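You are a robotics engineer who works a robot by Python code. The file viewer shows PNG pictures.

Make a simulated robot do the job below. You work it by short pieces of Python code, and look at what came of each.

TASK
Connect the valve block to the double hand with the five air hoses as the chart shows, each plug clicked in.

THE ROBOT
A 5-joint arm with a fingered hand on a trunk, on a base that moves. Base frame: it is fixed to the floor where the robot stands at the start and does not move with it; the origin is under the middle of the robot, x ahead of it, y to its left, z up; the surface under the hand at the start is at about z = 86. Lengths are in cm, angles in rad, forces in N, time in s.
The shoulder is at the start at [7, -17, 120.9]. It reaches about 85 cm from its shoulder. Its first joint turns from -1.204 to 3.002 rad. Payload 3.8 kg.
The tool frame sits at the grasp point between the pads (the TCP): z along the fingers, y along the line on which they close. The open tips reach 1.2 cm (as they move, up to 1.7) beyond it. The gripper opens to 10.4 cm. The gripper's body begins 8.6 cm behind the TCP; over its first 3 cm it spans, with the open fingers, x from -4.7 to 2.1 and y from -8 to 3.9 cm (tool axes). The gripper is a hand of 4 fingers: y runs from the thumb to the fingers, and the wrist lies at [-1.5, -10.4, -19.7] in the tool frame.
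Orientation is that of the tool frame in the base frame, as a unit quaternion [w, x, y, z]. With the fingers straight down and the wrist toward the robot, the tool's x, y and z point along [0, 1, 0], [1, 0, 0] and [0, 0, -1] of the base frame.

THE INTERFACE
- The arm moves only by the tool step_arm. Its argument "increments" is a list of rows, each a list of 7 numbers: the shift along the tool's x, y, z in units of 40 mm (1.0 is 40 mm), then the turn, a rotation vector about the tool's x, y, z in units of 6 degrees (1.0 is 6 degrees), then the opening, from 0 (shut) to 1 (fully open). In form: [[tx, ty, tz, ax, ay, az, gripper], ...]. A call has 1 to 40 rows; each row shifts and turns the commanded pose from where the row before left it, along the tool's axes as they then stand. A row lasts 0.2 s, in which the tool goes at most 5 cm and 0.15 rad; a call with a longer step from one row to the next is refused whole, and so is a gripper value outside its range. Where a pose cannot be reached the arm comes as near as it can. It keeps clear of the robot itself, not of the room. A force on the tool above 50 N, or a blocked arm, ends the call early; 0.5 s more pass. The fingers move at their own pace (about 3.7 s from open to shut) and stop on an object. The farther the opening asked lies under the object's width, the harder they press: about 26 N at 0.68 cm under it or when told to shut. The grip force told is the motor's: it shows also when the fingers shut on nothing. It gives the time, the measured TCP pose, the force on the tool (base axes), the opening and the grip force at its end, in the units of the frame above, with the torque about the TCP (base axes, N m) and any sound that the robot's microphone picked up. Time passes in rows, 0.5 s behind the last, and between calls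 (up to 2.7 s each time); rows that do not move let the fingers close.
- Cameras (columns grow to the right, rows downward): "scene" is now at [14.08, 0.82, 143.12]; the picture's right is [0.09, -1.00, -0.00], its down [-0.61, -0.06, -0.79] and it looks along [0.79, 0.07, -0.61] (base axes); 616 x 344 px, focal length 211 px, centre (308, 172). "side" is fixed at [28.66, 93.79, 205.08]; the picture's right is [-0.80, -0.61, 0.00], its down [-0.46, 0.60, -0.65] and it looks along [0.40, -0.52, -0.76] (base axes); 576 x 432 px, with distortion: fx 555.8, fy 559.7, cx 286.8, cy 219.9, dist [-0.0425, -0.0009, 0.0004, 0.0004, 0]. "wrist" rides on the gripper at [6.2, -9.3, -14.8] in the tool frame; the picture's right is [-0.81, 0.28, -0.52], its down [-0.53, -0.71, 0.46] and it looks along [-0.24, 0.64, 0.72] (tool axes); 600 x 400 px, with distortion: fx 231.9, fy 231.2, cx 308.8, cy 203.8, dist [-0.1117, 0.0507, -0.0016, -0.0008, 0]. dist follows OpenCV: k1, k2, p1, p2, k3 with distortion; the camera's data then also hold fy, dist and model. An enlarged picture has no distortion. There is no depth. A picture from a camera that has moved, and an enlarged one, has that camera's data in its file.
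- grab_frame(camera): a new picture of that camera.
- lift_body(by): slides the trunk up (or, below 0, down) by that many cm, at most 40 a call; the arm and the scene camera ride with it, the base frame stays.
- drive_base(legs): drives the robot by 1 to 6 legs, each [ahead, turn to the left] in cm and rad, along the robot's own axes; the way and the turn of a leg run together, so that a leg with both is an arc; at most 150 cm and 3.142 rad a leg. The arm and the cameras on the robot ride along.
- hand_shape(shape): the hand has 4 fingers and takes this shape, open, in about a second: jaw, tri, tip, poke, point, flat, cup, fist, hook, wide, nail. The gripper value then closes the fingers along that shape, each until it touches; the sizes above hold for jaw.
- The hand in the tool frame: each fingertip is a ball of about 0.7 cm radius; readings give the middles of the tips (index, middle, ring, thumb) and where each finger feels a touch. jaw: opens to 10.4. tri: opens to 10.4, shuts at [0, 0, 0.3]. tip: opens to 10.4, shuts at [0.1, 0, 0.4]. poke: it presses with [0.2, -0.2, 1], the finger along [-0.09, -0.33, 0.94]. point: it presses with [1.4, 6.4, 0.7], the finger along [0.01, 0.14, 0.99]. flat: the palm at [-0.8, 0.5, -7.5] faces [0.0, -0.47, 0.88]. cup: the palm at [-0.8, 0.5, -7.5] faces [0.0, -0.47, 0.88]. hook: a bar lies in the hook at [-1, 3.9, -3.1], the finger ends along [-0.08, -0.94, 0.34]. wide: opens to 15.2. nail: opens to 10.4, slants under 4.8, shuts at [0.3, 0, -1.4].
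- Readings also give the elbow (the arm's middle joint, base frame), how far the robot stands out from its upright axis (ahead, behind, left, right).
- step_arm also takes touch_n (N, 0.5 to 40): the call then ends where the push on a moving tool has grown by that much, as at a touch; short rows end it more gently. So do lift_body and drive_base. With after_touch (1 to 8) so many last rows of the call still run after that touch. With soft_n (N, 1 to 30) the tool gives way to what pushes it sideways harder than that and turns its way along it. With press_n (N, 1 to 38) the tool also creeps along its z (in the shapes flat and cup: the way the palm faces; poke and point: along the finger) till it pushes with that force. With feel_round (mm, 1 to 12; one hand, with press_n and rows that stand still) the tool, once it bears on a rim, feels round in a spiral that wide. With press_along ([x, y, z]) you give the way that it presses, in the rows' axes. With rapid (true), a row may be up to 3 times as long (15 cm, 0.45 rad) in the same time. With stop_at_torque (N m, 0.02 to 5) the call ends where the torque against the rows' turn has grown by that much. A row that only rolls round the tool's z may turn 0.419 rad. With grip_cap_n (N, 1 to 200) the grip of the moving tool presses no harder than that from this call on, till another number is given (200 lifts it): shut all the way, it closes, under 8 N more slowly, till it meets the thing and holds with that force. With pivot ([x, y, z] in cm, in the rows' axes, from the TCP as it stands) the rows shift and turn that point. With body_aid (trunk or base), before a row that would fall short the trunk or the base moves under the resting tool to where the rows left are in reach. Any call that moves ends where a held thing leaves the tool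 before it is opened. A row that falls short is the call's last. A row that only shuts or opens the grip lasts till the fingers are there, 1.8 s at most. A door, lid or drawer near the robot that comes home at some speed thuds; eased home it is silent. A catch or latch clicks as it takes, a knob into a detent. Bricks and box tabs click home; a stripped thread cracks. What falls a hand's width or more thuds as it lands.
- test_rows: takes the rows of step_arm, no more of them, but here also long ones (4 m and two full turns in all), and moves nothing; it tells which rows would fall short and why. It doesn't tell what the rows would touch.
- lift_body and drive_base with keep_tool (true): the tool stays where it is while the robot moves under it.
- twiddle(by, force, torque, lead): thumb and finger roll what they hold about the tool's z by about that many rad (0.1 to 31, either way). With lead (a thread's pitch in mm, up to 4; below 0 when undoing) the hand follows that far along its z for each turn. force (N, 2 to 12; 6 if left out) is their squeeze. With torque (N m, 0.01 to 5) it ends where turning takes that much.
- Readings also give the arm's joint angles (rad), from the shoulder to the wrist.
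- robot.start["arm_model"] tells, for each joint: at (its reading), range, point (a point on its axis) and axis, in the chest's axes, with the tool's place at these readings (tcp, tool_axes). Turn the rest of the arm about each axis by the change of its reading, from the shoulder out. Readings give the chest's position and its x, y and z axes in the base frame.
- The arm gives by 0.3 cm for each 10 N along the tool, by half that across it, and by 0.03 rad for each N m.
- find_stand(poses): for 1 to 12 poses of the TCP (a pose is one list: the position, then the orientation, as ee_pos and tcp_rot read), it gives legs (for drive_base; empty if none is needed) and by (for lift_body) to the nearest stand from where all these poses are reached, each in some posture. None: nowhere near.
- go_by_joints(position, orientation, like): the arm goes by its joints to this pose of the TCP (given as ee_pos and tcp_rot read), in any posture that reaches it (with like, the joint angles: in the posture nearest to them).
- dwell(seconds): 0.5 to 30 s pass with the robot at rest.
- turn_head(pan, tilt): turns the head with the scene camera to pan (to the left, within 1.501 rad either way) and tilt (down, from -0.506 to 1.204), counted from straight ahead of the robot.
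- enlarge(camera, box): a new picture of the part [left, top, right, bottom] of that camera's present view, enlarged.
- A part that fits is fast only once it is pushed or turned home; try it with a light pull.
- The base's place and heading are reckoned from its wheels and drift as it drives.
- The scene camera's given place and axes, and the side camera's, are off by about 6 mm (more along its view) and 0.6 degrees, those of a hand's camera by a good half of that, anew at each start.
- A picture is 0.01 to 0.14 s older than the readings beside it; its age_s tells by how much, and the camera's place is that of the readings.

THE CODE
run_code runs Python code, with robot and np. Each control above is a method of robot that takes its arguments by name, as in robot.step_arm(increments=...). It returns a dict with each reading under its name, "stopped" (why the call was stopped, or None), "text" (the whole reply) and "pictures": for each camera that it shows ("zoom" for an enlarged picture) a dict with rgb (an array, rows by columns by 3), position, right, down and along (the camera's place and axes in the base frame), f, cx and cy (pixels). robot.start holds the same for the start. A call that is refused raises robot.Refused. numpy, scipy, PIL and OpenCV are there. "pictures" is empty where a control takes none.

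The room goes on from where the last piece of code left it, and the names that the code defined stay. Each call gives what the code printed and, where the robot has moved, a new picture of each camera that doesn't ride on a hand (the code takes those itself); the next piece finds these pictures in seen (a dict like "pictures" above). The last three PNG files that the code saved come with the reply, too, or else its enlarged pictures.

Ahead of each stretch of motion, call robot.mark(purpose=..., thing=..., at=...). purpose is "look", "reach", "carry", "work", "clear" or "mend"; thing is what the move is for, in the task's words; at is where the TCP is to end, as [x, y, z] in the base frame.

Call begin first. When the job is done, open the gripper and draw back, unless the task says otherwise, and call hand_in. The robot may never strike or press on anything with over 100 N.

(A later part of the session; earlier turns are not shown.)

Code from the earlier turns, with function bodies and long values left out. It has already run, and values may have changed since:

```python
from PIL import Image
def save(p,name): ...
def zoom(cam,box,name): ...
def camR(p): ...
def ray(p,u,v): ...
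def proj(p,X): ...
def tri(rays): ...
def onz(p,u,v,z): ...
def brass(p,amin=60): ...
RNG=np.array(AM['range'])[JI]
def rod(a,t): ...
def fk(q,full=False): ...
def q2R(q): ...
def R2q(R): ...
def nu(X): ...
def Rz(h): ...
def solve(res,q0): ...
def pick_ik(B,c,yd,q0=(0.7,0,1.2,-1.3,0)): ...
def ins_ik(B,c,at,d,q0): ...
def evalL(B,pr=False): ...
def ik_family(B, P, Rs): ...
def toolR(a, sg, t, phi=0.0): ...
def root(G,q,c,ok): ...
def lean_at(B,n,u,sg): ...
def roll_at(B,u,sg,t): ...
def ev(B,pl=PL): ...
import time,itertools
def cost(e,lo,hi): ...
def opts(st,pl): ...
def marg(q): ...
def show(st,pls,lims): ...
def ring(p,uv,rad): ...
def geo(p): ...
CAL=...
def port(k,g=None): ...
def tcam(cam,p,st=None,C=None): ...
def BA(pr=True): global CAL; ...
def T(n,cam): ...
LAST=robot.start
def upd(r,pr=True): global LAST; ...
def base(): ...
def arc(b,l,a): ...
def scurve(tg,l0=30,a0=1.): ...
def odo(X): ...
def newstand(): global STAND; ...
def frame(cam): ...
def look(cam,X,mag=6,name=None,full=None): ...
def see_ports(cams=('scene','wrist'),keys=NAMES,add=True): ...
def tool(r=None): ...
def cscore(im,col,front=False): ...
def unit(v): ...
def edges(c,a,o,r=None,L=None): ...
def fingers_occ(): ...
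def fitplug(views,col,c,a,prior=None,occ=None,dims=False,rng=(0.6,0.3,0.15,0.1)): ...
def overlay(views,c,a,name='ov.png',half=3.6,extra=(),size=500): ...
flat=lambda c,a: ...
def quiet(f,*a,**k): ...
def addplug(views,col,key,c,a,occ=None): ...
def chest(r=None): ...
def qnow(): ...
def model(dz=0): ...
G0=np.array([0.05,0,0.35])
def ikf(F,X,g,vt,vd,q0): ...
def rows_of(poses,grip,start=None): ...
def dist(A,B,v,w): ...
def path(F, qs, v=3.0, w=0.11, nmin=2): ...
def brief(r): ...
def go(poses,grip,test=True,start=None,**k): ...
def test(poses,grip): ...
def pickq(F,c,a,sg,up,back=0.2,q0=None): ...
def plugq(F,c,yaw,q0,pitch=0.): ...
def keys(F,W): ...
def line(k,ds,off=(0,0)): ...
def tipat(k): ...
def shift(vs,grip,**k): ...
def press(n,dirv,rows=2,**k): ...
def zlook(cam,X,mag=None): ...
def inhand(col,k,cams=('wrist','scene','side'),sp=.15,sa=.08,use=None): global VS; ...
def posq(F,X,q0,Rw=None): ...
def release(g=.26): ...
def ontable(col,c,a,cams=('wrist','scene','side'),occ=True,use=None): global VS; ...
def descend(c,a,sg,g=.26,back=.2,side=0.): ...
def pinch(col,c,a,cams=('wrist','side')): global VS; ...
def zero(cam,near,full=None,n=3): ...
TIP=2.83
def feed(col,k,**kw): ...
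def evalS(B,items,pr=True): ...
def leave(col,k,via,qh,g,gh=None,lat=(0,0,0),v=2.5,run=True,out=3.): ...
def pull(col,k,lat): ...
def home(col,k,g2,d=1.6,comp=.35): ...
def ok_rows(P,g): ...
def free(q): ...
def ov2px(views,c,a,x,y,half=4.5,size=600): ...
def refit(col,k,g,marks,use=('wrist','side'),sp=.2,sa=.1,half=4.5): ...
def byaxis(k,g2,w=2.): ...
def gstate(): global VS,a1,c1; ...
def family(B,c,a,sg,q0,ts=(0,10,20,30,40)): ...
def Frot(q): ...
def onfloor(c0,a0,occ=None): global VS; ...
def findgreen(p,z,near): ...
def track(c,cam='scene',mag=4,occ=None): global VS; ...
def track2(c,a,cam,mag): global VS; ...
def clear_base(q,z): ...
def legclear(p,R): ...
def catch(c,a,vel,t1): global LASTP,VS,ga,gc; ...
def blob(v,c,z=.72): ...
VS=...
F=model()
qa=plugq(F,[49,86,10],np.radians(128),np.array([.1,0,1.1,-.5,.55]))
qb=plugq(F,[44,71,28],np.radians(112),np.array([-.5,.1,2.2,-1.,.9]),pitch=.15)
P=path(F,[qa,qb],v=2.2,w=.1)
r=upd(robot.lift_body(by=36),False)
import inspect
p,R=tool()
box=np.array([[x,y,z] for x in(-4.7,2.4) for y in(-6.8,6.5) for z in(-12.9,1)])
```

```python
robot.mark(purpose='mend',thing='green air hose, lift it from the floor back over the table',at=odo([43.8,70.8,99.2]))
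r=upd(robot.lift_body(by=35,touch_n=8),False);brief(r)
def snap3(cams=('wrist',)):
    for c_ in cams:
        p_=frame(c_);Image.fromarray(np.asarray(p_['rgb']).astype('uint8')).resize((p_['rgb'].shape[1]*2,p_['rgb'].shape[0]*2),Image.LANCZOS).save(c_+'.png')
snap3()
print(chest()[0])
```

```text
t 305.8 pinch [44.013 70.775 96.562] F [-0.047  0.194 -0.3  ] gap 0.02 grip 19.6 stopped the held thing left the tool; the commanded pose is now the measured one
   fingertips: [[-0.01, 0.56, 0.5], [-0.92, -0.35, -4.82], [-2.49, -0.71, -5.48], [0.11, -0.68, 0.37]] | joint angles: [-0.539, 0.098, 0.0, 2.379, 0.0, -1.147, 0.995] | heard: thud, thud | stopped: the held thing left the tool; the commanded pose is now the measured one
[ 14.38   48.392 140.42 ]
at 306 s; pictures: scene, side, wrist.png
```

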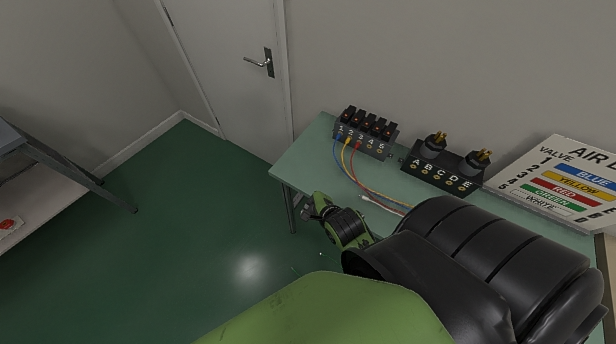

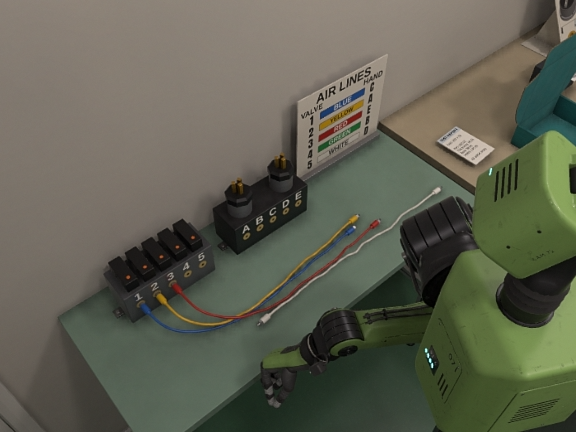

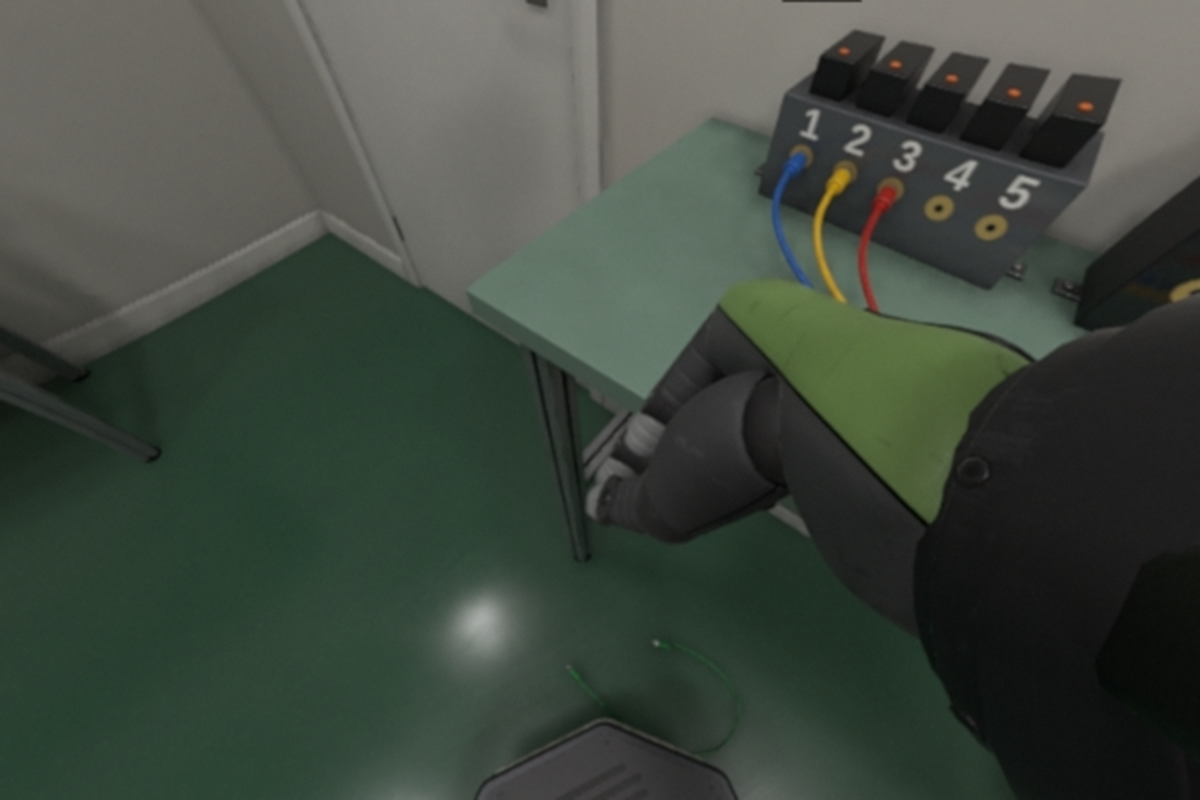

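```python
pw=zoom('wrist',[250,290,400,390],'w1')
ps=zoom('scene',[260,225,370,287],'s1')
print(base())
```

```text
w1 3.54 times; it has an f, cx and cy of its own (396, 600, 3) 821.4 237.5 -311.9
s1 5.55 times; it has an f, cx and cy of its own (344, 616, 3) 1172.2 269.2 -294.1
[14.344 48.415  1.067]
at 306 s; pictures: w1.png, s1.png
```

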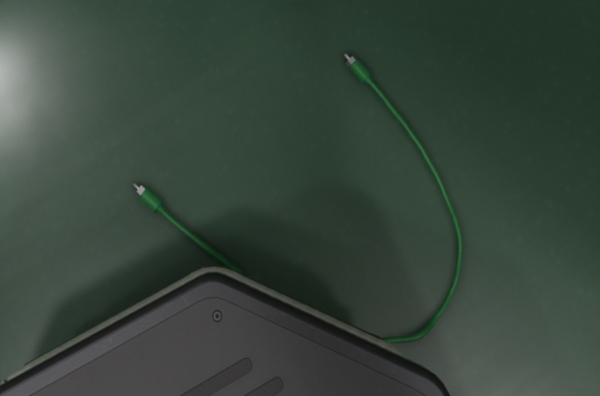

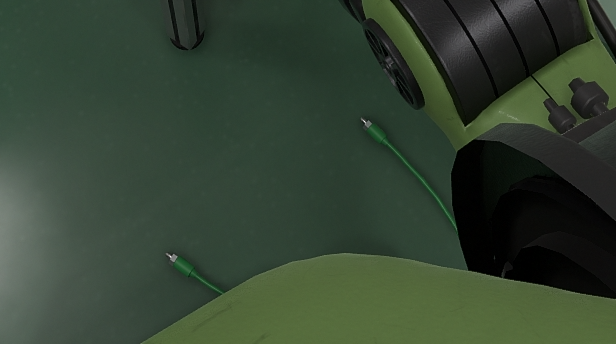

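```python
tw=tcam('wrist',pw);ts_=tcam('scene',ps)
for nm,a_,b_ in [('A tip',(346,55),(362,119)),('A c',(359,71),(377,134)),('A tail',(375,88),(392,149)),('B tip',(134,185),(167,254)),('B c',(151,200),(184,266)),('B tail',(168,216),(202,279))]:
    print(nm,onz(tw,*a_,.73),onz(ts_,*b_,.73))
for px in [(420,145),(460,245),(430,330),(385,340),(240,268)]: print(onz(tw,*px,.3))
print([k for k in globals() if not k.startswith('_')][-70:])
```

```text
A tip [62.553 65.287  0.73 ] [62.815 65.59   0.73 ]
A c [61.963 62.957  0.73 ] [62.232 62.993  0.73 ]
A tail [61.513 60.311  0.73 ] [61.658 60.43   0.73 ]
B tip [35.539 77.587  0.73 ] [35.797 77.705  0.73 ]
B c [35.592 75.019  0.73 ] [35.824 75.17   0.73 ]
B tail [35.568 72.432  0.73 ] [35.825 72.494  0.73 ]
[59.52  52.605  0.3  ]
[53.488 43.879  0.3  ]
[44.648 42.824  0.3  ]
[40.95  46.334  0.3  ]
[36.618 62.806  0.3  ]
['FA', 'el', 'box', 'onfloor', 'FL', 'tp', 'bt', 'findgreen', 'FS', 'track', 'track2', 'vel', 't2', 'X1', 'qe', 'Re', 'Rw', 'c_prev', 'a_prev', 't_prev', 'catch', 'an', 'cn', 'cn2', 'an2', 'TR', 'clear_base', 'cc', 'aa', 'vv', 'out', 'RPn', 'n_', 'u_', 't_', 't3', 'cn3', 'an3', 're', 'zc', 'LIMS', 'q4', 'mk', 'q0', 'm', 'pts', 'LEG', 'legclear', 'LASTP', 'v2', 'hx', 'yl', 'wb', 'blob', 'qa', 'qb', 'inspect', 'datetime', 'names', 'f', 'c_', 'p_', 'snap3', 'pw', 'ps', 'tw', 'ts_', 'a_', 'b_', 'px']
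at 306 s; pictures: none, as the robot has not moved
```

```python
cB,aB=onfloor(np.array([35.7,75.1,.72]),np.array([0,1.,0]))
b=base();res_=[]
for l in (-10,-14,-18,-22,-26):
    for an_ in (-.45,-.3,-.15,0,.15):
        B=arc(b,l,an_);row=[]
        for z in (56,62,68):
            q,e,R=pick_ik((*B,z),cB+[0,0,.35],np.cross([0,0,-1.],aB),(.1,.15,.8,-.3,.8))
            if e<.05: row.append('z%d q%s lean%.0f cl%.0f'%(z,q.round(2),np.degrees(np.arcsin((R.T@aB)[2])),clear_base(q,z)))
        print(l,an_,B.round(2),' | '.join(row))
```

```text
green c [35.621 74.825  2.813] a [0.006 1.    0.004] r,L 0.707 2.329 [('wrist', 39, 0.018), ('scene', 39, 0.011)]
-10 -0.45 [ 7.74 41.02  0.62] z68 q[-0.03 -0.37  0.69  0.38  0.73] lean54 cl0
-10 -0.3 [ 8.28 40.51  0.77] z62 q[-0.23 -0.37  1.15  0.21  0.84] lean59 cl0
-10 -0.15 [ 8.87 40.05  0.92] z56 q[-0.34 -0.33  1.38  0.27  1.04] lean71 cl0
-10 0 [ 9.51 39.66  1.07] 
-10 0.15 [10.19 39.33  1.22] 
-14 -0.45 [ 5.09 38.06  0.62] 
-14 -0.3 [ 5.86 37.35  0.77] z62 q[-0.09 -0.34  0.96  0.32  0.92] lean64 cl0
-14 -0.15 [ 6.69 36.71  0.92] z56 q[-0.18 -0.29  1.15  0.44  1.16] lean78 cl0
-14 0 [ 7.58 36.16  1.07] 
-14 0.15 [ 8.52 35.7   1.22] 
-18 -0.45 [ 2.45 35.11  0.62] 
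-18 -0.3 [ 3.43 34.19  0.77] z56 q[-0.1  -0.39  1.2   0.1   0.89] lean65 cl0 | z62 q[ 0.12 -0.3   0.63  0.54  1.05] lean70 cl0
-18 -0.15 [ 4.5  33.37  0.92] 
-18 0 [ 5.65 32.66  1.07] 
-18 0.15 [ 6.86 32.06  1.22] 
-22 -0.45 [-0.19 32.15  0.62] 
-22 -0.3 [ 1.01 31.02  0.77] z56 q[ 0.06 -0.35  0.97  0.25  0.99] lean70 cl0
-22 -0.15 [ 2.31 30.02  0.92] 
-22 0 [ 3.71 29.15  1.07] 
-22 0.15 [ 5.2  28.43  1.22] 
-26 -0.45 [-2.84 29.19  0.62] 
-26 -0.3 [-1.42 27.86  0.77] 
-26 -0.15 [ 0.12 26.68  0.92] 
-26 0 [ 1.78 25.65  1.07] 
-26 0.15 [ 3.53 24.8   1.22]
at 306 s; pictures: ov.png
```

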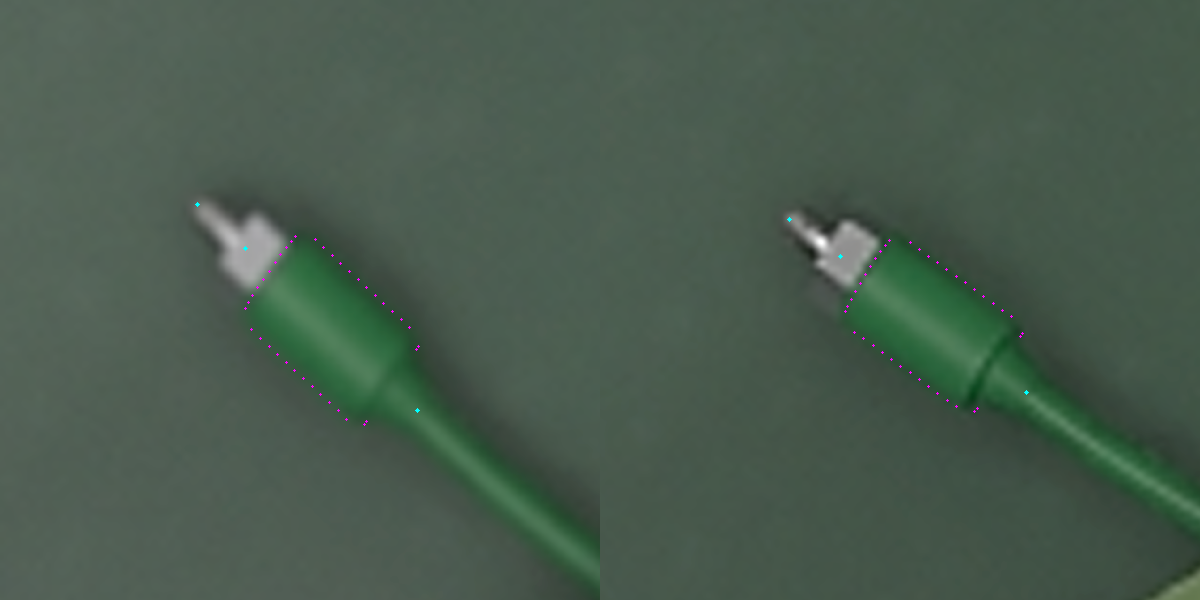

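```python
def onfloor(c0,a0,occ=None,cams=('wrist','scene'),mag=4):
    global VS
    VS=[look(cm,c0,mag if cm=='wrist' else 6) for cm in cams];r=fitplug(VS,'green',c0,a0,lambda c,a:[(c[2]-.72)/.003,a[2]/.002]*4,occ);overlay(VS,*r,half=4.5,size=600);return r
cB,aB=np.array([35.7,75.08,.72]),np.array([0,1.,0])
cA,aA=onfloor(np.array([62.1,63,.72]),np.array([.21,.98,0]))
b=base()
for l in (0,-4,-8):
    for an_ in (-.9,-.8,-.7,-.6,-.5,-.4):
        B=arc(b,l,an_);row=[]
        for z in (55.5,59,63):
            q,e,R=pick_ik((*B,z),cA+[0,0,.35],np.cross([0,0,-1.],aA),(.3,-.1,.8,-.3,.8))
            if e<.05: row.append('z%d q%s lean%.0f cl%.0f'%(z,q.round(2),np.degrees(np.arcsin((R.T@aA)[2])),clear_base(q,z)))
        print(l,an_,B.round(2),' | '.join(row))
```

```text
green c [62.029 62.824  0.72 ] a [ 0.214  0.977 -0.   ] r,L 0.726 2.330 [('wrist', 39, 0.024), ('scene', 35, 0.157)]
0 -0.9 [14.34 48.41  0.17] z55 q[-0.08 -0.38  1.45 -0.54  0.41] lean38 cl0 | z59 q[-0.04 -0.34  1.29 -0.43  0.44] lean37 cl0 | z63 q[ 0.03 -0.31  1.07 -0.28  0.47] lean36 cl0
0 -0.8 [14.34 48.41  0.27] z55 q[-0.1  -0.29  1.51 -0.54  0.55] lean39 cl0 | z59 q[-0.06 -0.27  1.35 -0.42  0.57] lean38 cl0 | z63 q[-0.   -0.24  1.14 -0.27  0.6 ] lean38 cl0
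0 -0.7 [14.34 48.41  0.37] z55 q[-0.13 -0.2   1.55 -0.52  0.71] lean40 cl0 | z59 q[-0.09 -0.18  1.4  -0.4   0.72] lean40 cl0 | z63 q[-0.04 -0.16  1.19 -0.25  0.74] lean40 cl0
0 -0.6 [14.34 48.41  0.47] z55 q[-0.17 -0.1   1.59 -0.47  0.88] lean43 cl0 | z59 q[-0.14 -0.09  1.43 -0.35  0.89] lean43 cl0 | z63 q[-0.08 -0.08  1.22 -0.2   0.9 ] lean43 cl0
0 -0.5 [14.34 48.41  0.57] z55 q[-0.22  0.01  1.59 -0.36  1.08] lean48 cl0 | z59 q[-0.19  0.01  1.43 -0.23  1.08] lean48 cl0 | z63 q[-0.12  0.01  1.21 -0.08  1.08] lean48 cl0
0 -0.4 [14.34 48.41  0.67] z55 q[-0.28  0.12  1.45  0.04  1.4 ] lean64 cl0 | z59 q[-0.22  0.1   1.28  0.12  1.37] lean62 cl0 | z63 q[-0.14  0.09  1.05  0.25  1.34] lean60 cl0
-4 -0.9 [11.19 46.18  0.17] z55 q[ 0.04 -0.37  1.3  -0.49  0.47] lean40 cl0 | z59 q[ 0.09 -0.34  1.13 -0.37  0.49] lean39 cl0 | z63 q[ 0.17 -0.31  0.87 -0.19  0.53] lean38 cl0
-4 -0.8 [11.28 46.01  0.27] z55 q[ 0.01 -0.29  1.36 -0.49  0.6 ] lean41 cl0 | z59 q[ 0.05 -0.27  1.2  -0.37  0.61] lean40 cl0 | z63 q[ 0.13 -0.24  0.95 -0.2   0.64] lean40 cl0
-4 -0.7 [11.39 45.84  0.37] z55 q[-0.02 -0.2   1.42 -0.48  0.73] lean42 cl0 | z59 q[ 0.02 -0.19  1.25 -0.35  0.75] lean42 cl0 | z63 q[ 0.09 -0.17  1.02 -0.19  0.77] lean42 cl0
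-4 -0.6 [11.51 45.68  0.47] z55 q[-0.06 -0.11  1.46 -0.44  0.89] lean45 cl0 | z59 q[-0.03 -0.1   1.3  -0.31  0.9 ] lean45 cl0 | z63 q[ 0.04 -0.09  1.07 -0.15  0.91] lean44 cl0
-4 -0.5 [11.63 45.53  0.57] z55 q[-0.12 -0.01  1.48 -0.34  1.08] lean49 cl0 | z59 q[-0.08 -0.01  1.31 -0.21  1.08] lean49 cl0 | z63 q[-0.01 -0.01  1.07 -0.04  1.08] lean49 cl0
-4 -0.4 [11.77 45.39  0.67] z55 q[-0.17  0.09  1.4  -0.05  1.35] lean61 cl0 | z59 q[-0.12  0.08  1.21  0.07  1.33] lean61 cl0 | z63 q[-0.03  0.07  0.95  0.23  1.31] lean60 cl0
-8 -0.9 [ 8.03 43.94  0.17] z55 q[ 0.17 -0.36  1.12 -0.41  0.53] lean42 cl0 | z59 q[ 0.23 -0.33  0.92 -0.27  0.56] lean41 cl0 | z63 q[ 0.36 -0.3   0.55 -0.04  0.6 ] lean41 cl3
-8 -0.8 [ 8.22 43.6   0.27] z55 q[ 0.13 -0.29  1.2  -0.42  0.64] lean43 cl0 | z59 q[ 0.18 -0.26  1.01 -0.29  0.66] lean42 cl0 | z63 q[ 0.29 -0.24  0.7  -0.08  0.69] lean42 cl2
-8 -0.7 [ 8.43 43.27  0.37] z55 q[ 0.09 -0.21  1.27 -0.41  0.77] lean44 cl0 | z59 q[ 0.14 -0.19  1.08 -0.28  0.78] lean44 cl0 | z63 q[ 0.23 -0.17  0.8  -0.09  0.8 ] lean44 cl0
-8 -0.6 [ 8.67 42.95  0.47] z55 q[ 0.05 -0.12  1.32 -0.38  0.91] lean47 cl0 | z59 q[ 0.09 -0.11  1.14 -0.25  0.92] lean46 cl0 | z63 q[ 0.18 -0.1   0.87 -0.06  0.93] lean46 cl0
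-8 -0.5 [ 8.92 42.64  0.57] z55 q[-0.   -0.03  1.35 -0.3   1.08] lean51 cl0 | z59 q[ 0.04 -0.03  1.17 -0.17  1.08] lean51 cl0 | z63 q[ 0.12 -0.02  0.9   0.02  1.09] lean51 cl0
-8 -0.4 [ 9.2  42.36  0.67] z55 q[-0.06  0.07  1.3  -0.07  1.32] lean61 cl0 | z59 q[-0.    0.06  1.1   0.07  1.31] lean60 cl0 | z63 q[0.1  0.05 0.8  0.26 1.29] lean60 cl0
at 306 s; pictures: ov.png
```

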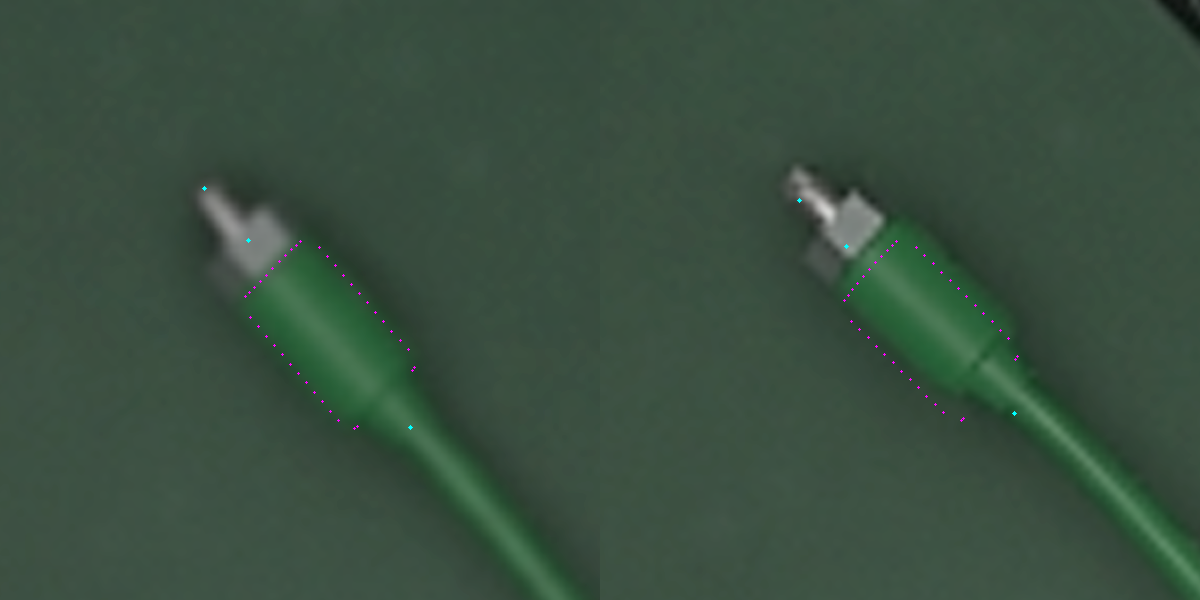

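```python
def lowest(R):
    pts=np.array([[-4.7,3,-4],[-4.7,0,-6],[-4.7,2,-12],[-4.7,-4,-12.9],[2.4,4,-5],[2.4,-6,-9],[8,-9.3,-14.8],[-5.5,-10.4,-19.7],[2.5,-10.4,-19.7]]);return (pts@R.T)[:,2].min()+1.
for l in (0,-6,-12,-18):
    for an_ in (-1.3,-1.1,-.9,-.7,-.5,-.3,0,.3,.6,.9):
        B=arc(b,l,an_)
        for nm,c,a in (('A',cA,aA),('B',cB,aB)):
          for sg in (1,-1):
            seen_=[]
            for z in (55.5,62):
                t,q=lean_at((*B,z+86.1),c[0],c[1],sg) if False else (None,None)
                for q0 in [(.3,-.1,.8,-.3,.8),(-.3,.6,1.2,-.5,1.5),(-.3,.8,1.6,-1.5,1.),(0,.6,1,.3,2.2),(.3,0,.8,.8,-2.5)]:
                    q,e,R=pick_ik((*B,z),c+[0,0,.35],np.cross([0,0,-1.],sg*a),q0)
                    ln=np.degrees(np.arcsin((R.T@a)[2]))
                    if e<.05 and R[2,2]<-.65 and not any(np.abs(q-s).max()<.02 for s in seen_):
                        seen_.append(q);el=fk(q,True)[2][2]+[0,0,z];wr=fk(q,True)[2][3]+[0,0,z]
                        if clear_base(q,z)>0: print(l,an_,B.round(2),nm,sg,z,q.round(2),'lean %.0f cl %.0f low %.1f'%(ln,clear_base(q,z),lowest(R)),el.round(),wr.round())
```

```text
0 0.6 [14.34 48.41  1.67] A 1 55.5 [-1.    0.88  1.92 -1.26  2.6 ] lean 7 cl 7 low 4.4 [-10. -43.  41.] [  9. -38.  20.]
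0 0.6 [14.34 48.41  1.67] A 1 62 [-0.75  0.67  1.65 -1.24  2.26] lean -0 cl 8 low 5.0 [ -9. -38.  41.] [ 12. -38.  21.]
0 0.6 [14.34 48.41  1.67] A 1 62 [-0.16  0.55  1.06 -1.78  1.41] lean -48 cl 7 low 2.5 [  5. -35.  33.] [ 26. -43.  15.]
0 0.6 [14.34 48.41  1.67] A -1 55.5 [-0.99  0.84  1.06  1.06 -0.59] lean 49 cl 17 low 2.5 [-10. -42.  41.] [ -7. -55.  15.]
0 0.9 [14.34 48.41  1.97] A 1 62 [-1.04  0.67  1.6  -1.04  2.71] lean 4 cl 8 low 4.7 [-14. -38.  46.] [ -1. -39.  21.]
-6 -0.9 [ 9.61 45.06  0.17] A 1 62 [ 0.22 -0.31  0.82 -0.19  0.55] lean 39 cl 0 low 1.1 [17. -7. 31.] [40.  0. 15.]
-6 0.6 [13.14 42.63  1.67] A 1 55.5 [-0.86  0.87  1.86 -1.25  2.57] lean 12 cl 8 low 3.9 [ -8. -43.  39.] [ 13. -39.  20.]
-6 0.6 [13.14 42.63  1.67] A 1 62 [-0.62  0.68  1.59 -1.23  2.23] lean 3 cl 9 low 4.7 [ -6. -38.  39.] [ 16. -40.  21.]
-6 0.6 [13.14 42.63  1.67] A 1 62 [-0.07  0.56  1.03 -1.71  1.45] lean -40 cl 8 low 3.3 [  8. -35.  33.] [ 30. -44.  17.]
-6 0.9 [14.03 42.62  1.97] A 1 62 [-0.95  0.71  1.58 -1.05  2.74] lean 9 cl 10 low 4.2 [-12. -39.  45.] [  2. -41.  20.]
-12 -0.7 [ 5.48 40.69  0.37] A 1 62 [ 0.39 -0.18  0.57  0.01  0.84] lean 46 cl 3 low 0.4 [ 22. -11.  32.] [44. -7. 14.]
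-12 0.6 [11.95 36.84  1.67] A 1 55.5 [-0.7   0.85  1.78 -1.23  2.49] lean 16 cl 9 low 3.5 [ -5. -42.  36.] [ 18. -40.  20.]
-12 0.6 [11.95 36.84  1.67] A 1 55.5 [ 0.05  0.63  1.1  -1.9   1.34] lean -42 cl 7 low 3.1 [ 11. -37.  28.] [ 36. -46.  17.]
-12 0.6 [11.95 36.84  1.67] A 1 62 [-0.46  0.67  1.48 -1.22  2.16] lean 6 cl 10 low 4.5 [ -2. -38.  37.] [ 21. -41.  21.]
-12 0.6 [11.95 36.84  1.67] A 1 62 [ 0.    0.58  1.01 -1.62  1.52] lean -30 cl 9 low 4.1 [ 10. -35.  34.] [ 32. -45.  19.]
-12 0.9 [13.71 36.83  1.97] A 1 62 [-0.85  0.74  1.53 -1.06  2.73] lean 13 cl 11 low 3.8 [-10. -40.  43.] [  6. -43.  20.]
-12 0.9 [13.71 36.83  1.97] A -1 55.5 [-1.1   0.99  1.05  0.91 -0.02] lean 23 cl 23 low 4.7 [ -8. -45.  44.] [ -6. -59.  20.]
-18 -0.7 [ 1.05 36.83  0.37] A 1 55.5 [ 0.47 -0.2   0.66 -0.12  0.88] lean 49 cl 2 low 0.0 [ 25. -10.  27.] [49. -5. 13.]
-18 0.6 [10.75 31.05  1.67] A 1 55.5 [-0.52  0.81  1.66 -1.22  2.38] lean 19 cl 11 low 3.3 [ -2. -41.  34.] [ 22. -42.  19.]
-18 0.6 [10.75 31.05  1.67] A 1 55.5 [ 0.13  0.64  1.06 -1.78  1.42] lean -31 cl 8 low 4.1 [ 13. -37.  29.] [ 38. -47.  19.]
-18 0.6 [10.75 31.05  1.67] A 1 62 [-0.26  0.64  1.33 -1.23  2.03] lean 6 cl 10 low 4.5 [  3. -37.  35.] [ 27. -43.  21.]
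-18 0.6 [10.75 31.05  1.67] A 1 62 [ 0.04  0.59  1.02 -1.47  1.63] lean -17 cl 10 low 5.1 [ 11. -36.  34.] [ 34. -46.  20.]
-18 0.9 [13.4  31.04  1.97] A 1 62 [-0.72  0.75  1.45 -1.05  2.7 ] lean 17 cl 12 low 3.4 [ -7. -40.  41.] [ 11. -44.  19.]
-18 0.9 [13.4  31.04  1.97] A -1 55.5 [-0.97  0.99  0.98  0.91 -0.07] lean 31 cl 22 low 4.1 [ -7. -45.  42.] [ -3. -61.  19.]
at 306 s; pictures: none, as the robot has not moved
```

```python
for l,an_ in ((-12,.42),(-13,.46),(-14,.5),(-15,.55),(-16,.6),(-18,.5),(-18,.55),(-22,.55),(-22,.65)):
    B=arc(b,l,an_)
    for z in (55.5,58,60.4):
        q,e,R=pick_ik((*B,z),cA+[0,0,.35],np.cross([0,0,-1.],aA),(-.6,.85,1.7,-1.2,2.4))
        print(l,an_,B.round(2),z,q.round(2),round(e,2),'lean %.0f'%np.degrees(np.arcsin((R.T@aA)[2])))
robot.mark(purpose='mend',thing='green air hose on the floor: shape the hand for its plug',at=LAST['ee_pos'])
r=upd(robot.hand_shape(shape='nail'),False);brief(r)
release(.25)
p,R=tool();v1=look('wrist',p+R@[0,0,-1.5],2.5,name='n1')
```

```text
-12 0.42 [10.89 37.01  1.49] 55.5 [-0.34  0.68  1.7  -1.42  1.95] 0.0 lean 6
-12 0.42 [10.89 37.01  1.49] 58 [-0.22  0.62  1.54 -1.47  1.78] 0.39 lean -3
-12 0.42 [10.89 37.01  1.49] 60.4 [-0.2   0.59  1.45 -1.4   1.76] 0.94 lean -3
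-13 0.46 [10.85 36.01  1.53] 55.5 [-0.42  0.72  1.71 -1.34  2.09] 0.0 lean 11
-13 0.46 [10.85 36.01  1.53] 58 [-0.27  0.64  1.55 -1.43  1.87] 0.0 lean 0
-13 0.46 [10.85 36.01  1.53] 60.4 [-0.19  0.6   1.42 -1.42  1.78] 0.52 lean -4
-14 0.5 [10.86 35.01  1.57] 55.5 [-0.47  0.75  1.71 -1.3   2.2 ] 0.0 lean 14
-14 0.5 [10.86 35.01  1.57] 58 [-0.36  0.68  1.59 -1.33  2.04] 0.0 lean 7
-14 0.5 [10.86 35.01  1.57] 60.4 [-0.18  0.61  1.39 -1.43  1.8 ] 0.08 lean -5
-15 0.55 [10.98 33.99  1.62] 55.5 [-0.53  0.79  1.71 -1.25  2.32] 0.0 lean 16
-15 0.55 [10.98 33.99  1.62] 58 [-0.44  0.72  1.6  -1.26  2.18] 0.0 lean 12
-15 0.55 [10.98 33.99  1.62] 60.4 [-0.33  0.66  1.47 -1.28  2.04] 0.0 lean 6
-16 0.6 [11.15 32.98  1.67] 55.5 [-0.58  0.82  1.7  -1.22  2.43] 0.0 lean 18
-16 0.6 [11.15 32.98  1.67] 58 [-0.5   0.75  1.6  -1.22  2.3 ] 0.0 lean 14
-16 0.6 [11.15 32.98  1.67] 60.4 [-0.41  0.69  1.48 -1.22  2.18] 0.0 lean 10
-18 0.5 [ 9.86 31.17  1.57] 55.5 [-0.33  0.72  1.61 -1.3   2.09] 0.0 lean 14
-18 0.5 [ 9.86 31.17  1.57] 58 [-0.18  0.64  1.45 -1.38  1.89] 0.0 lean 4
-18 0.5 [ 9.86 31.17  1.57] 60.4 [-0.1   0.6   1.3  -1.36  1.79] 0.5 lean -1
-18 0.55 [10.3  31.11  1.62] 55.5 [-0.43  0.77  1.64 -1.25  2.25] 0.0 lean 17
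-18 0.55 [10.3  31.11  1.62] 58 [-0.33  0.7   1.52 -1.26  2.11] 0.0 lean 12
-18 0.55 [10.3  31.11  1.62] 60.4 [-0.21  0.64  1.37 -1.31  1.94] 0.0 lean 4
-22 0.55 [ 9.41 27.26  1.62] 55.5 [-0.28  0.73  1.53 -1.25  2.14] 0.0 lean 17
-22 0.55 [ 9.41 27.26  1.62] 58 [-0.17  0.66  1.38 -1.29  1.97] 0.0 lean 9
-22 0.55 [ 9.41 27.26  1.62] 60.4 [-0.03  0.61  1.2  -1.32  1.81] 0.34 lean 1
-22 0.65 [10.49 27.15  1.72] 55.5 [-0.47  0.81  1.59 -1.18  2.42] 0.0 lean 22
-22 0.65 [10.49 27.15  1.72] 58 [-0.39  0.75  1.48 -1.17  2.3 ] 0.0 lean 18
-22 0.65 [10.49 27.15  1.72] 60.4 [-0.3   0.69  1.35 -1.17  2.18] 0.0 lean 13
t 307.2 pinch [44.015 70.765 96.572] F [-0.226 -0.774  0.   ] gap 9.96 grip 0.1 stopped None
   fingertips: [[0.01, 5.72, 0.28], [-0.92, -0.35, -4.82], [-2.49, -0.71, -5.48], [0.09, -5.93, 0.19]] | joint angles: [-0.539, 0.098, 0.0, 2.379, 0.0, -1.147, 0.995]
t 309.3 pinch [44.005 70.763 96.572] F [-0.875 -0.21  -0.5  ] gap 2.71 grip 0.0 stopped None
   mean force: [-0.06, -0.1, -0.19] | fingertips: [[0.18, 2.0, -1.44], [-0.9, -0.38, -4.69], [-2.54, -0.81, -5.47], [0.14, -2.15, -1.52]] | joint angles: [-0.539, 0.098, 0.0, 2.379, 0.0, -1.147, 0.995] | joints allow a turn about the tool's z of: [0.0, 0.0]
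at 309 s; pictures: scene, side, n1.png
```

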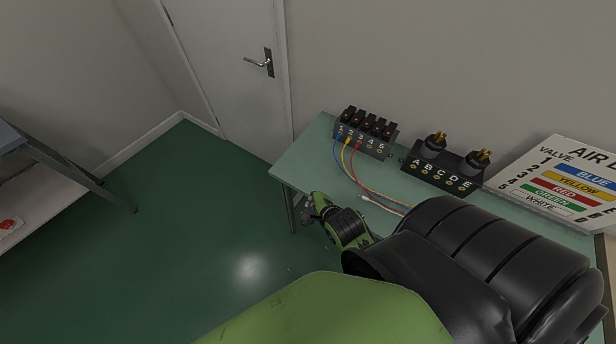

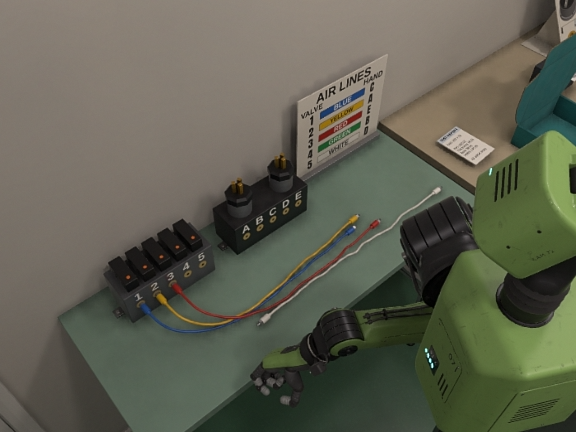

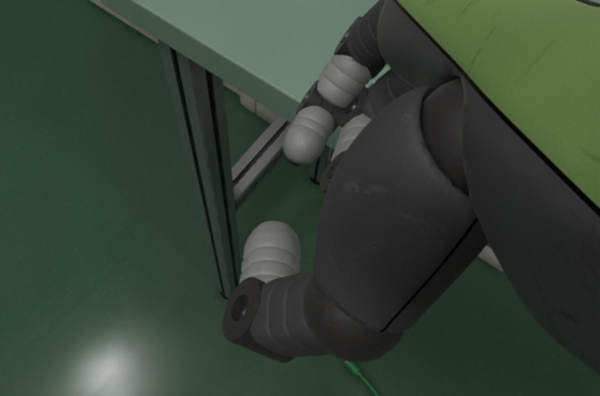

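```python
v1=look('wrist',p+R@[0,0,-1.5],5,name='n1');v2=look('side',p+R@[0,0,-3],8,name='n2');v3=look('scene',p+R@[0,0,-3],8,name='n3')
```

```text
at 309 s; pictures: n1.png, n2.png, n3.png
```

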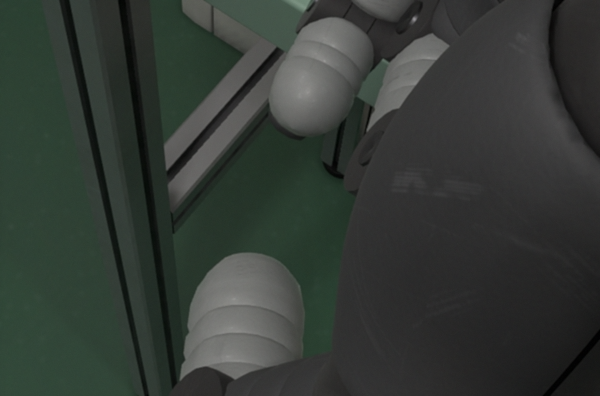

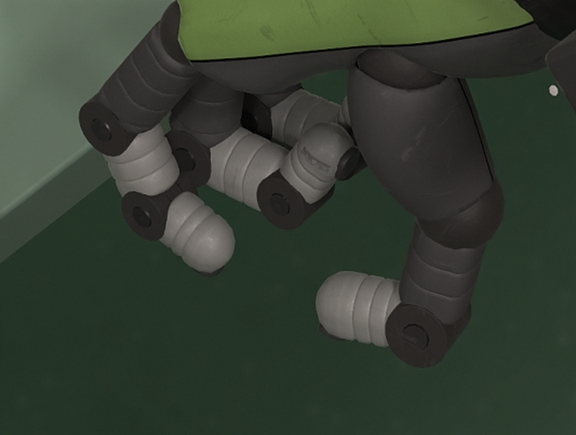

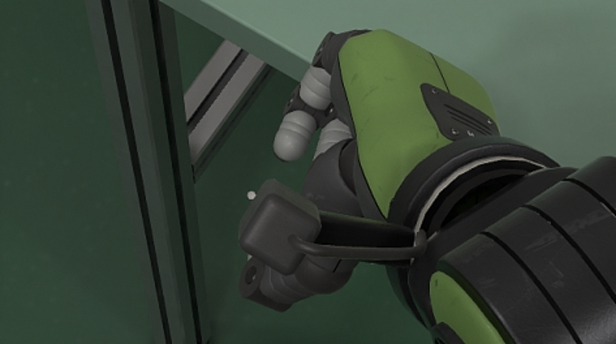

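```python
G_TIP=np.array([.05,0,.35]);G_NAIL=np.array([.2,-.05,-1.45]);G0=G_NAIL
robot.mark(purpose='mend',thing='green air hose on the floor: go to its plug',at=odo(cA+[0,0,4]))
r=upd(robot.drive_base(legs=[[-20,.65]]),False);brief(r);print(base())
r=upd(robot.turn_head(pan=-1.0,tilt=.95),False)
r=upd(robot.lift_body(by=-40),False);brief(r)
newstand(); see_ports(('scene',),keys='45ABCDE'); BA(False);print(base(),CAL['st'][-2:],chest()[0])
cA2,aA2=onfloor(cA,aA,cams=('scene',))
```

```text
t 311.9 pinch [21.882 64.363 98.207] F [0.3   0.895 0.5  ] gap 2.71 grip 0.1 stopped None
   fingertips: [[0.19, 2.1, -1.4], [-0.9, -0.38, -4.69], [-2.48, -0.65, -5.49], [0.14, -2.15, -1.52]] | joint angles: [-0.539, 0.096, 0.0, 2.379, 0.0, -1.147, 0.993]
[10.542 29.289  1.709]
t 318.6 pinch [21.889 64.385 58.236] F [ 0.778  0.187 -0.8  ] gap 2.71 grip 0.0 stopped None
   fingertips: [[0.19, 2.1, -1.4], [-0.9, -0.38, -4.69], [-2.48, -0.65, -5.49], [0.14, -2.15, -1.52]] | joint angles: [-0.538, 0.098, 0.0, 2.381, 0.0, -1.15, 0.995]
scene [('4', [0.4, 0.08]), ('5', [0.4, 0.09]), ('A', [0.44, 0.12])]
[10.527 29.548  1.712] [array([-0.199, -0.614,  0.235]), array([-0.153, -0.383,  0.237])] [ 10.729  29.268 100.42 ]
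green c [62.029 62.824  0.72 ] a [ 0.214  0.977 -0.   ] r,L 0.725 2.330 [('scene', 0, None)]
at 320 s; pictures: scene, side, ov.png
```

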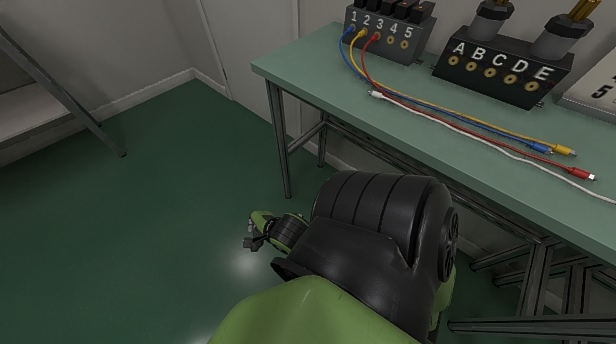

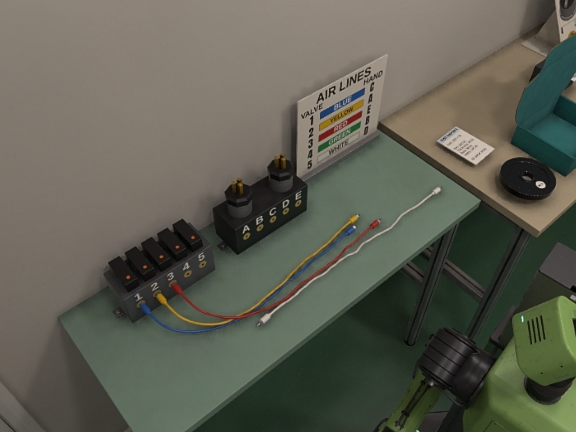

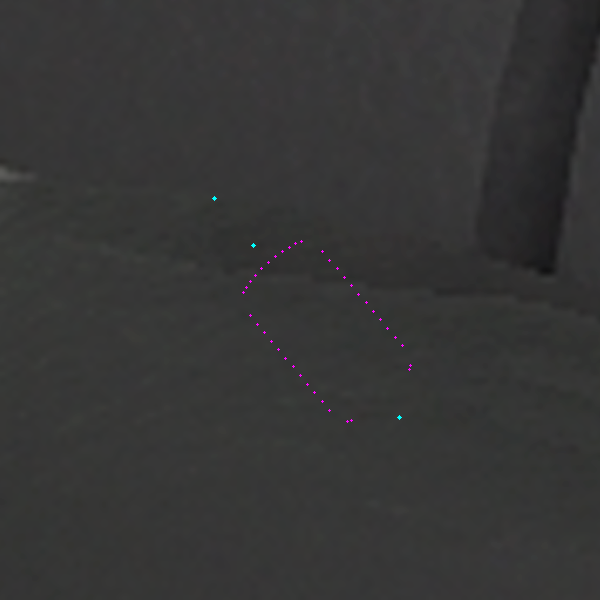

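```python
F=model(-40);qh,e=pickq(F,cA,aA,1,6.,.1,q0=np.array([-.45,.8,1.6,-1.2,2.4]));qg,eg=pickq(F,cA,aA,1,0,.1,q0=qh)
print(qh,e,qg,eg,[np.degrees(np.arcsin((F(q)[1].T@aA)[2])) for q in(qh,qg)])
o,Rc=chest();print([(o+Rc@x).round() for x in fk(qh,True)[2]])
qh=posq(F,cA+[0,0,6],qh,F(qg)[1]);print(qh,[(o+Rc@x).round() for x in fk(qh,True)[2]])
F=model();P=path(F,[qh],v=4,w=.13)
assert ok_rows(P,.25) and (o+Rc@fk(qh,True)[2][2])[2]<77
r=go(P,.25);snap3()
```

```text
[-0.514  0.808  1.602 -1.18   2.43 ] 3.998874160107529e-14 [-0.295  0.663  1.309 -1.164  2.135] 2.6898059387235353e-14 [np.float64(20.23505147585597), np.float64(9.443575931465846)]
[array([ 20.,  38., 100.]), array([ 27.,  39., 100.]), array([52., 33., 79.]), array([50., 57., 63.]), array([54., 58., 59.])]
[-0.407  0.764  1.563 -1.349  2.228] [array([ 20.,  38., 100.]), array([ 27.,  39., 100.]), array([51., 35., 77.]), array([49., 60., 63.]), array([53., 60., 59.])]
every row is in reach
t 323.5 pinch [61.906 62.669 46.593] F [ 0.356 -1.046 -0.7  ] gap 2.71 grip 0.1 stopped None
   fingertips: [[0.19, 2.1, -1.4], [-0.9, -0.38, -4.69], [-2.48, -0.65, -5.49], [0.14, -2.15, -1.52]] | joint angles: [-0.41, 0.763, 0.0, 1.564, 0.0, -1.346, 2.229] | joints allow a turn about the tool's z of: [0.0, 0.0] | the forearm leant on something, up to 34 N | hardest press of base, trunk or arm so far: 32 N
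   rows 15 err [-0.119 -0.163 -0.115] [-0.004  0.004 -0.   ]
at 324 s; hardest press of base, trunk or arm so far: 32 N; pictures: scene, side, wrist.png
```

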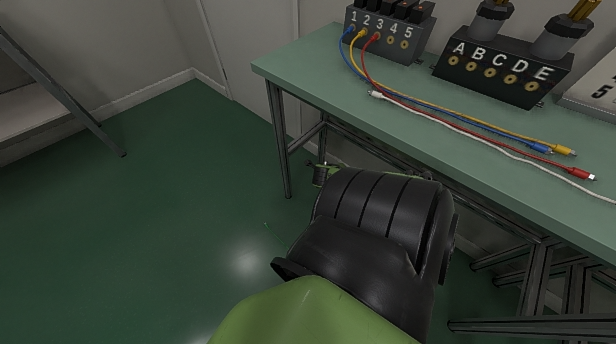

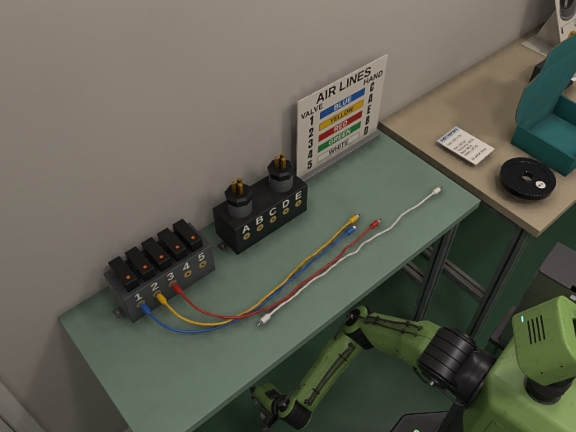

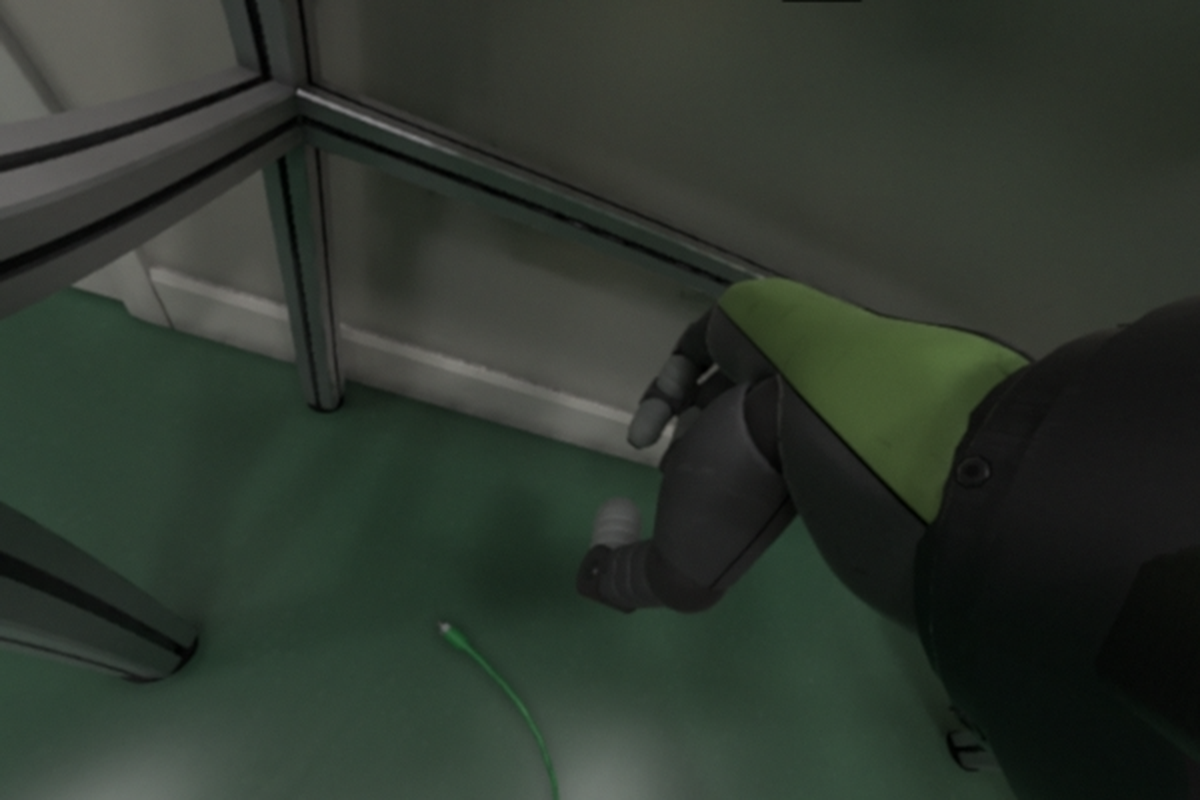

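```python
cA,aA=onfloor(cA,aA,cams=('wrist',))
F=model(-40);qg,eg=pickq(F,cA,aA,1,0,.1,q0=qg);print(qg,eg,[(o+Rc@x).round() for x in fk(qg,True)[2]])
F=model();P=path(F,[qg],v=3,w=.1);assert ok_rows(P,.25)
r=go(P,.25)
r=upd(robot.lift_body(by=-36),False);brief(r)
cA2,aA2=onfloor(cA,aA,fingers_occ(),cams=('wrist',),mag=3)
```

```text
green c [62.029 62.824  0.72 ] a [ 0.214  0.977 -0.   ] r,L 0.725 2.330 [('wrist', 0, None)]
[-0.294  0.663  1.307 -1.165  2.132] 1.6330112800760718e-14 [array([ 20.,  38., 100.]), array([ 27.,  39., 100.]), array([48., 37., 74.]), array([51., 60., 59.]), array([54., 60., 54.])]
every row is in reach
t 325.6 pinch [62.177 62.56  40.843] F [-0.274 -0.992  0.5  ] gap 2.71 grip 0.1 stopped None
   fingertips: [[0.19, 2.1, -1.4], [-0.9, -0.38, -4.69], [-2.48, -0.65, -5.49], [0.14, -2.15, -1.52]] | joint angles: [-0.298, 0.667, 0.0, 1.312, 0.0, -1.166, 2.136] | joints allow a turn about the tool's z of: [0.0, 0.0] | hardest press of base, trunk or arm so far: 32 N
   rows 4 err [ 0.175 -0.161  0.123] [ 0.004 -0.004 -0.003]
t 330.2 pinch [62.178 62.643  4.873] F [-1.502  0.254 -0.8  ] gap 2.71 grip 0.0 stopped None
   fingertips: [[0.19, 2.1, -1.4], [-0.9, -0.38, -4.69], [-2.48, -0.65, -5.49], [0.14, -2.15, -1.52]] | joint angles: [-0.298, 0.667, 0.0, 1.311, 0.0, -1.166, 2.136] | hardest press of base, trunk or arm so far: 32 N
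green c [62.029 62.824  0.72 ] a [ 0.214  0.977 -0.   ] r,L 0.725 2.330 [('wrist', 0, None)]
at 330 s; hardest press of base, trunk or arm so far: 32 N; pictures: scene, side, ov.png
```

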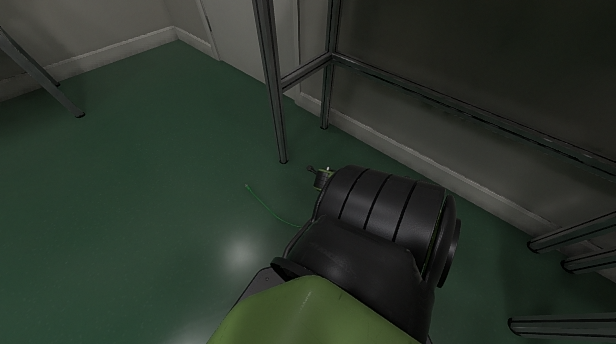

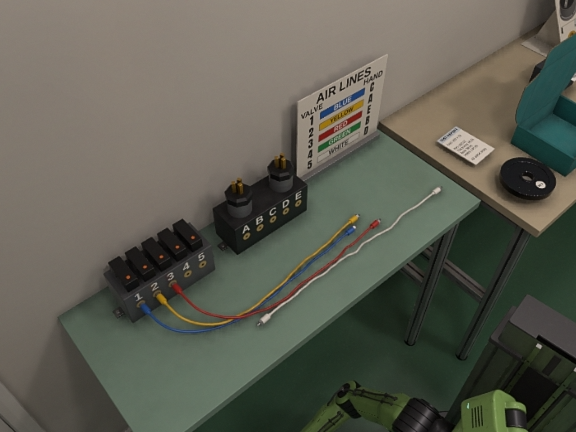

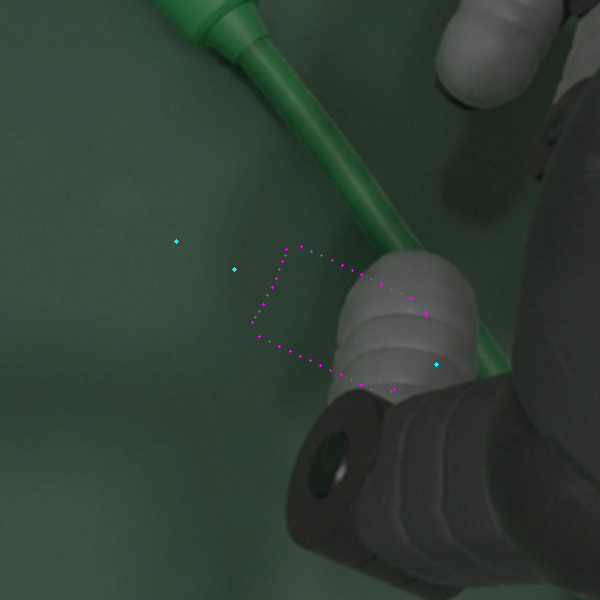

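```python
o_,d_=ov2px(VS,cA2,aA2,185,-20);c0=o_+d_*(.72-o_[2])/d_[2];o_,d_=ov2px(VS,cA2,aA2,280,85);c1=o_+d_*(.72-o_[2])/d_[2]
print(c0,unit(c0-c1))
cA,aA=onfloor(c0,unit(c0-c1),None,cams=('wrist',),mag=3);tA=LAST['clock']
for dz in (0,-3,-5,-7,-9):
    F=model(dz);qg,eg=pickq(F,cA,aA,1,0,.1,q0=qnow());R=F(qg)[1];print(dz,qg,eg,R.T@aA,R[2])
snap3()
```

```text
[67.207 66.12   0.72 ] [0.619 0.786 0.   ]
green c [67.58  66.232  0.72 ] a [ 0.658  0.753 -0.   ] r,L 0.723 2.330 [('wrist', 39, 0.011)]
0 [ 0.284  0.6    0.416 -1.     2.217] 0.8730462870849952 [0.986 0.008 0.164] [ 0.164 -0.049 -0.985]
-3 [ 0.144  0.625  0.717 -1.189  2.301] 4.2355964650244466e-14 [ 0.978 -0.     0.209] [ 0.209  0.    -0.978]
-5 [ 0.016  0.653  0.939 -1.253  2.419] 2.7181743047231948e-14 [ 0.953 -0.     0.303] [ 0.303  0.    -0.953]
-7 [-0.068  0.683  1.088 -1.302  2.503] 7.871020351148306e-12 [0.93  0.    0.367] [ 0.367  0.    -0.93 ]
-9 [-0.136  0.715  1.208 -1.344  2.576] 3.896028035814023e-14 [ 0.907 -0.     0.422] [ 0.422 -0.    -0.907]
at 331 s; hardest press of base, trunk or arm so far: 32 N; pictures: ov.png, wrist.png
```

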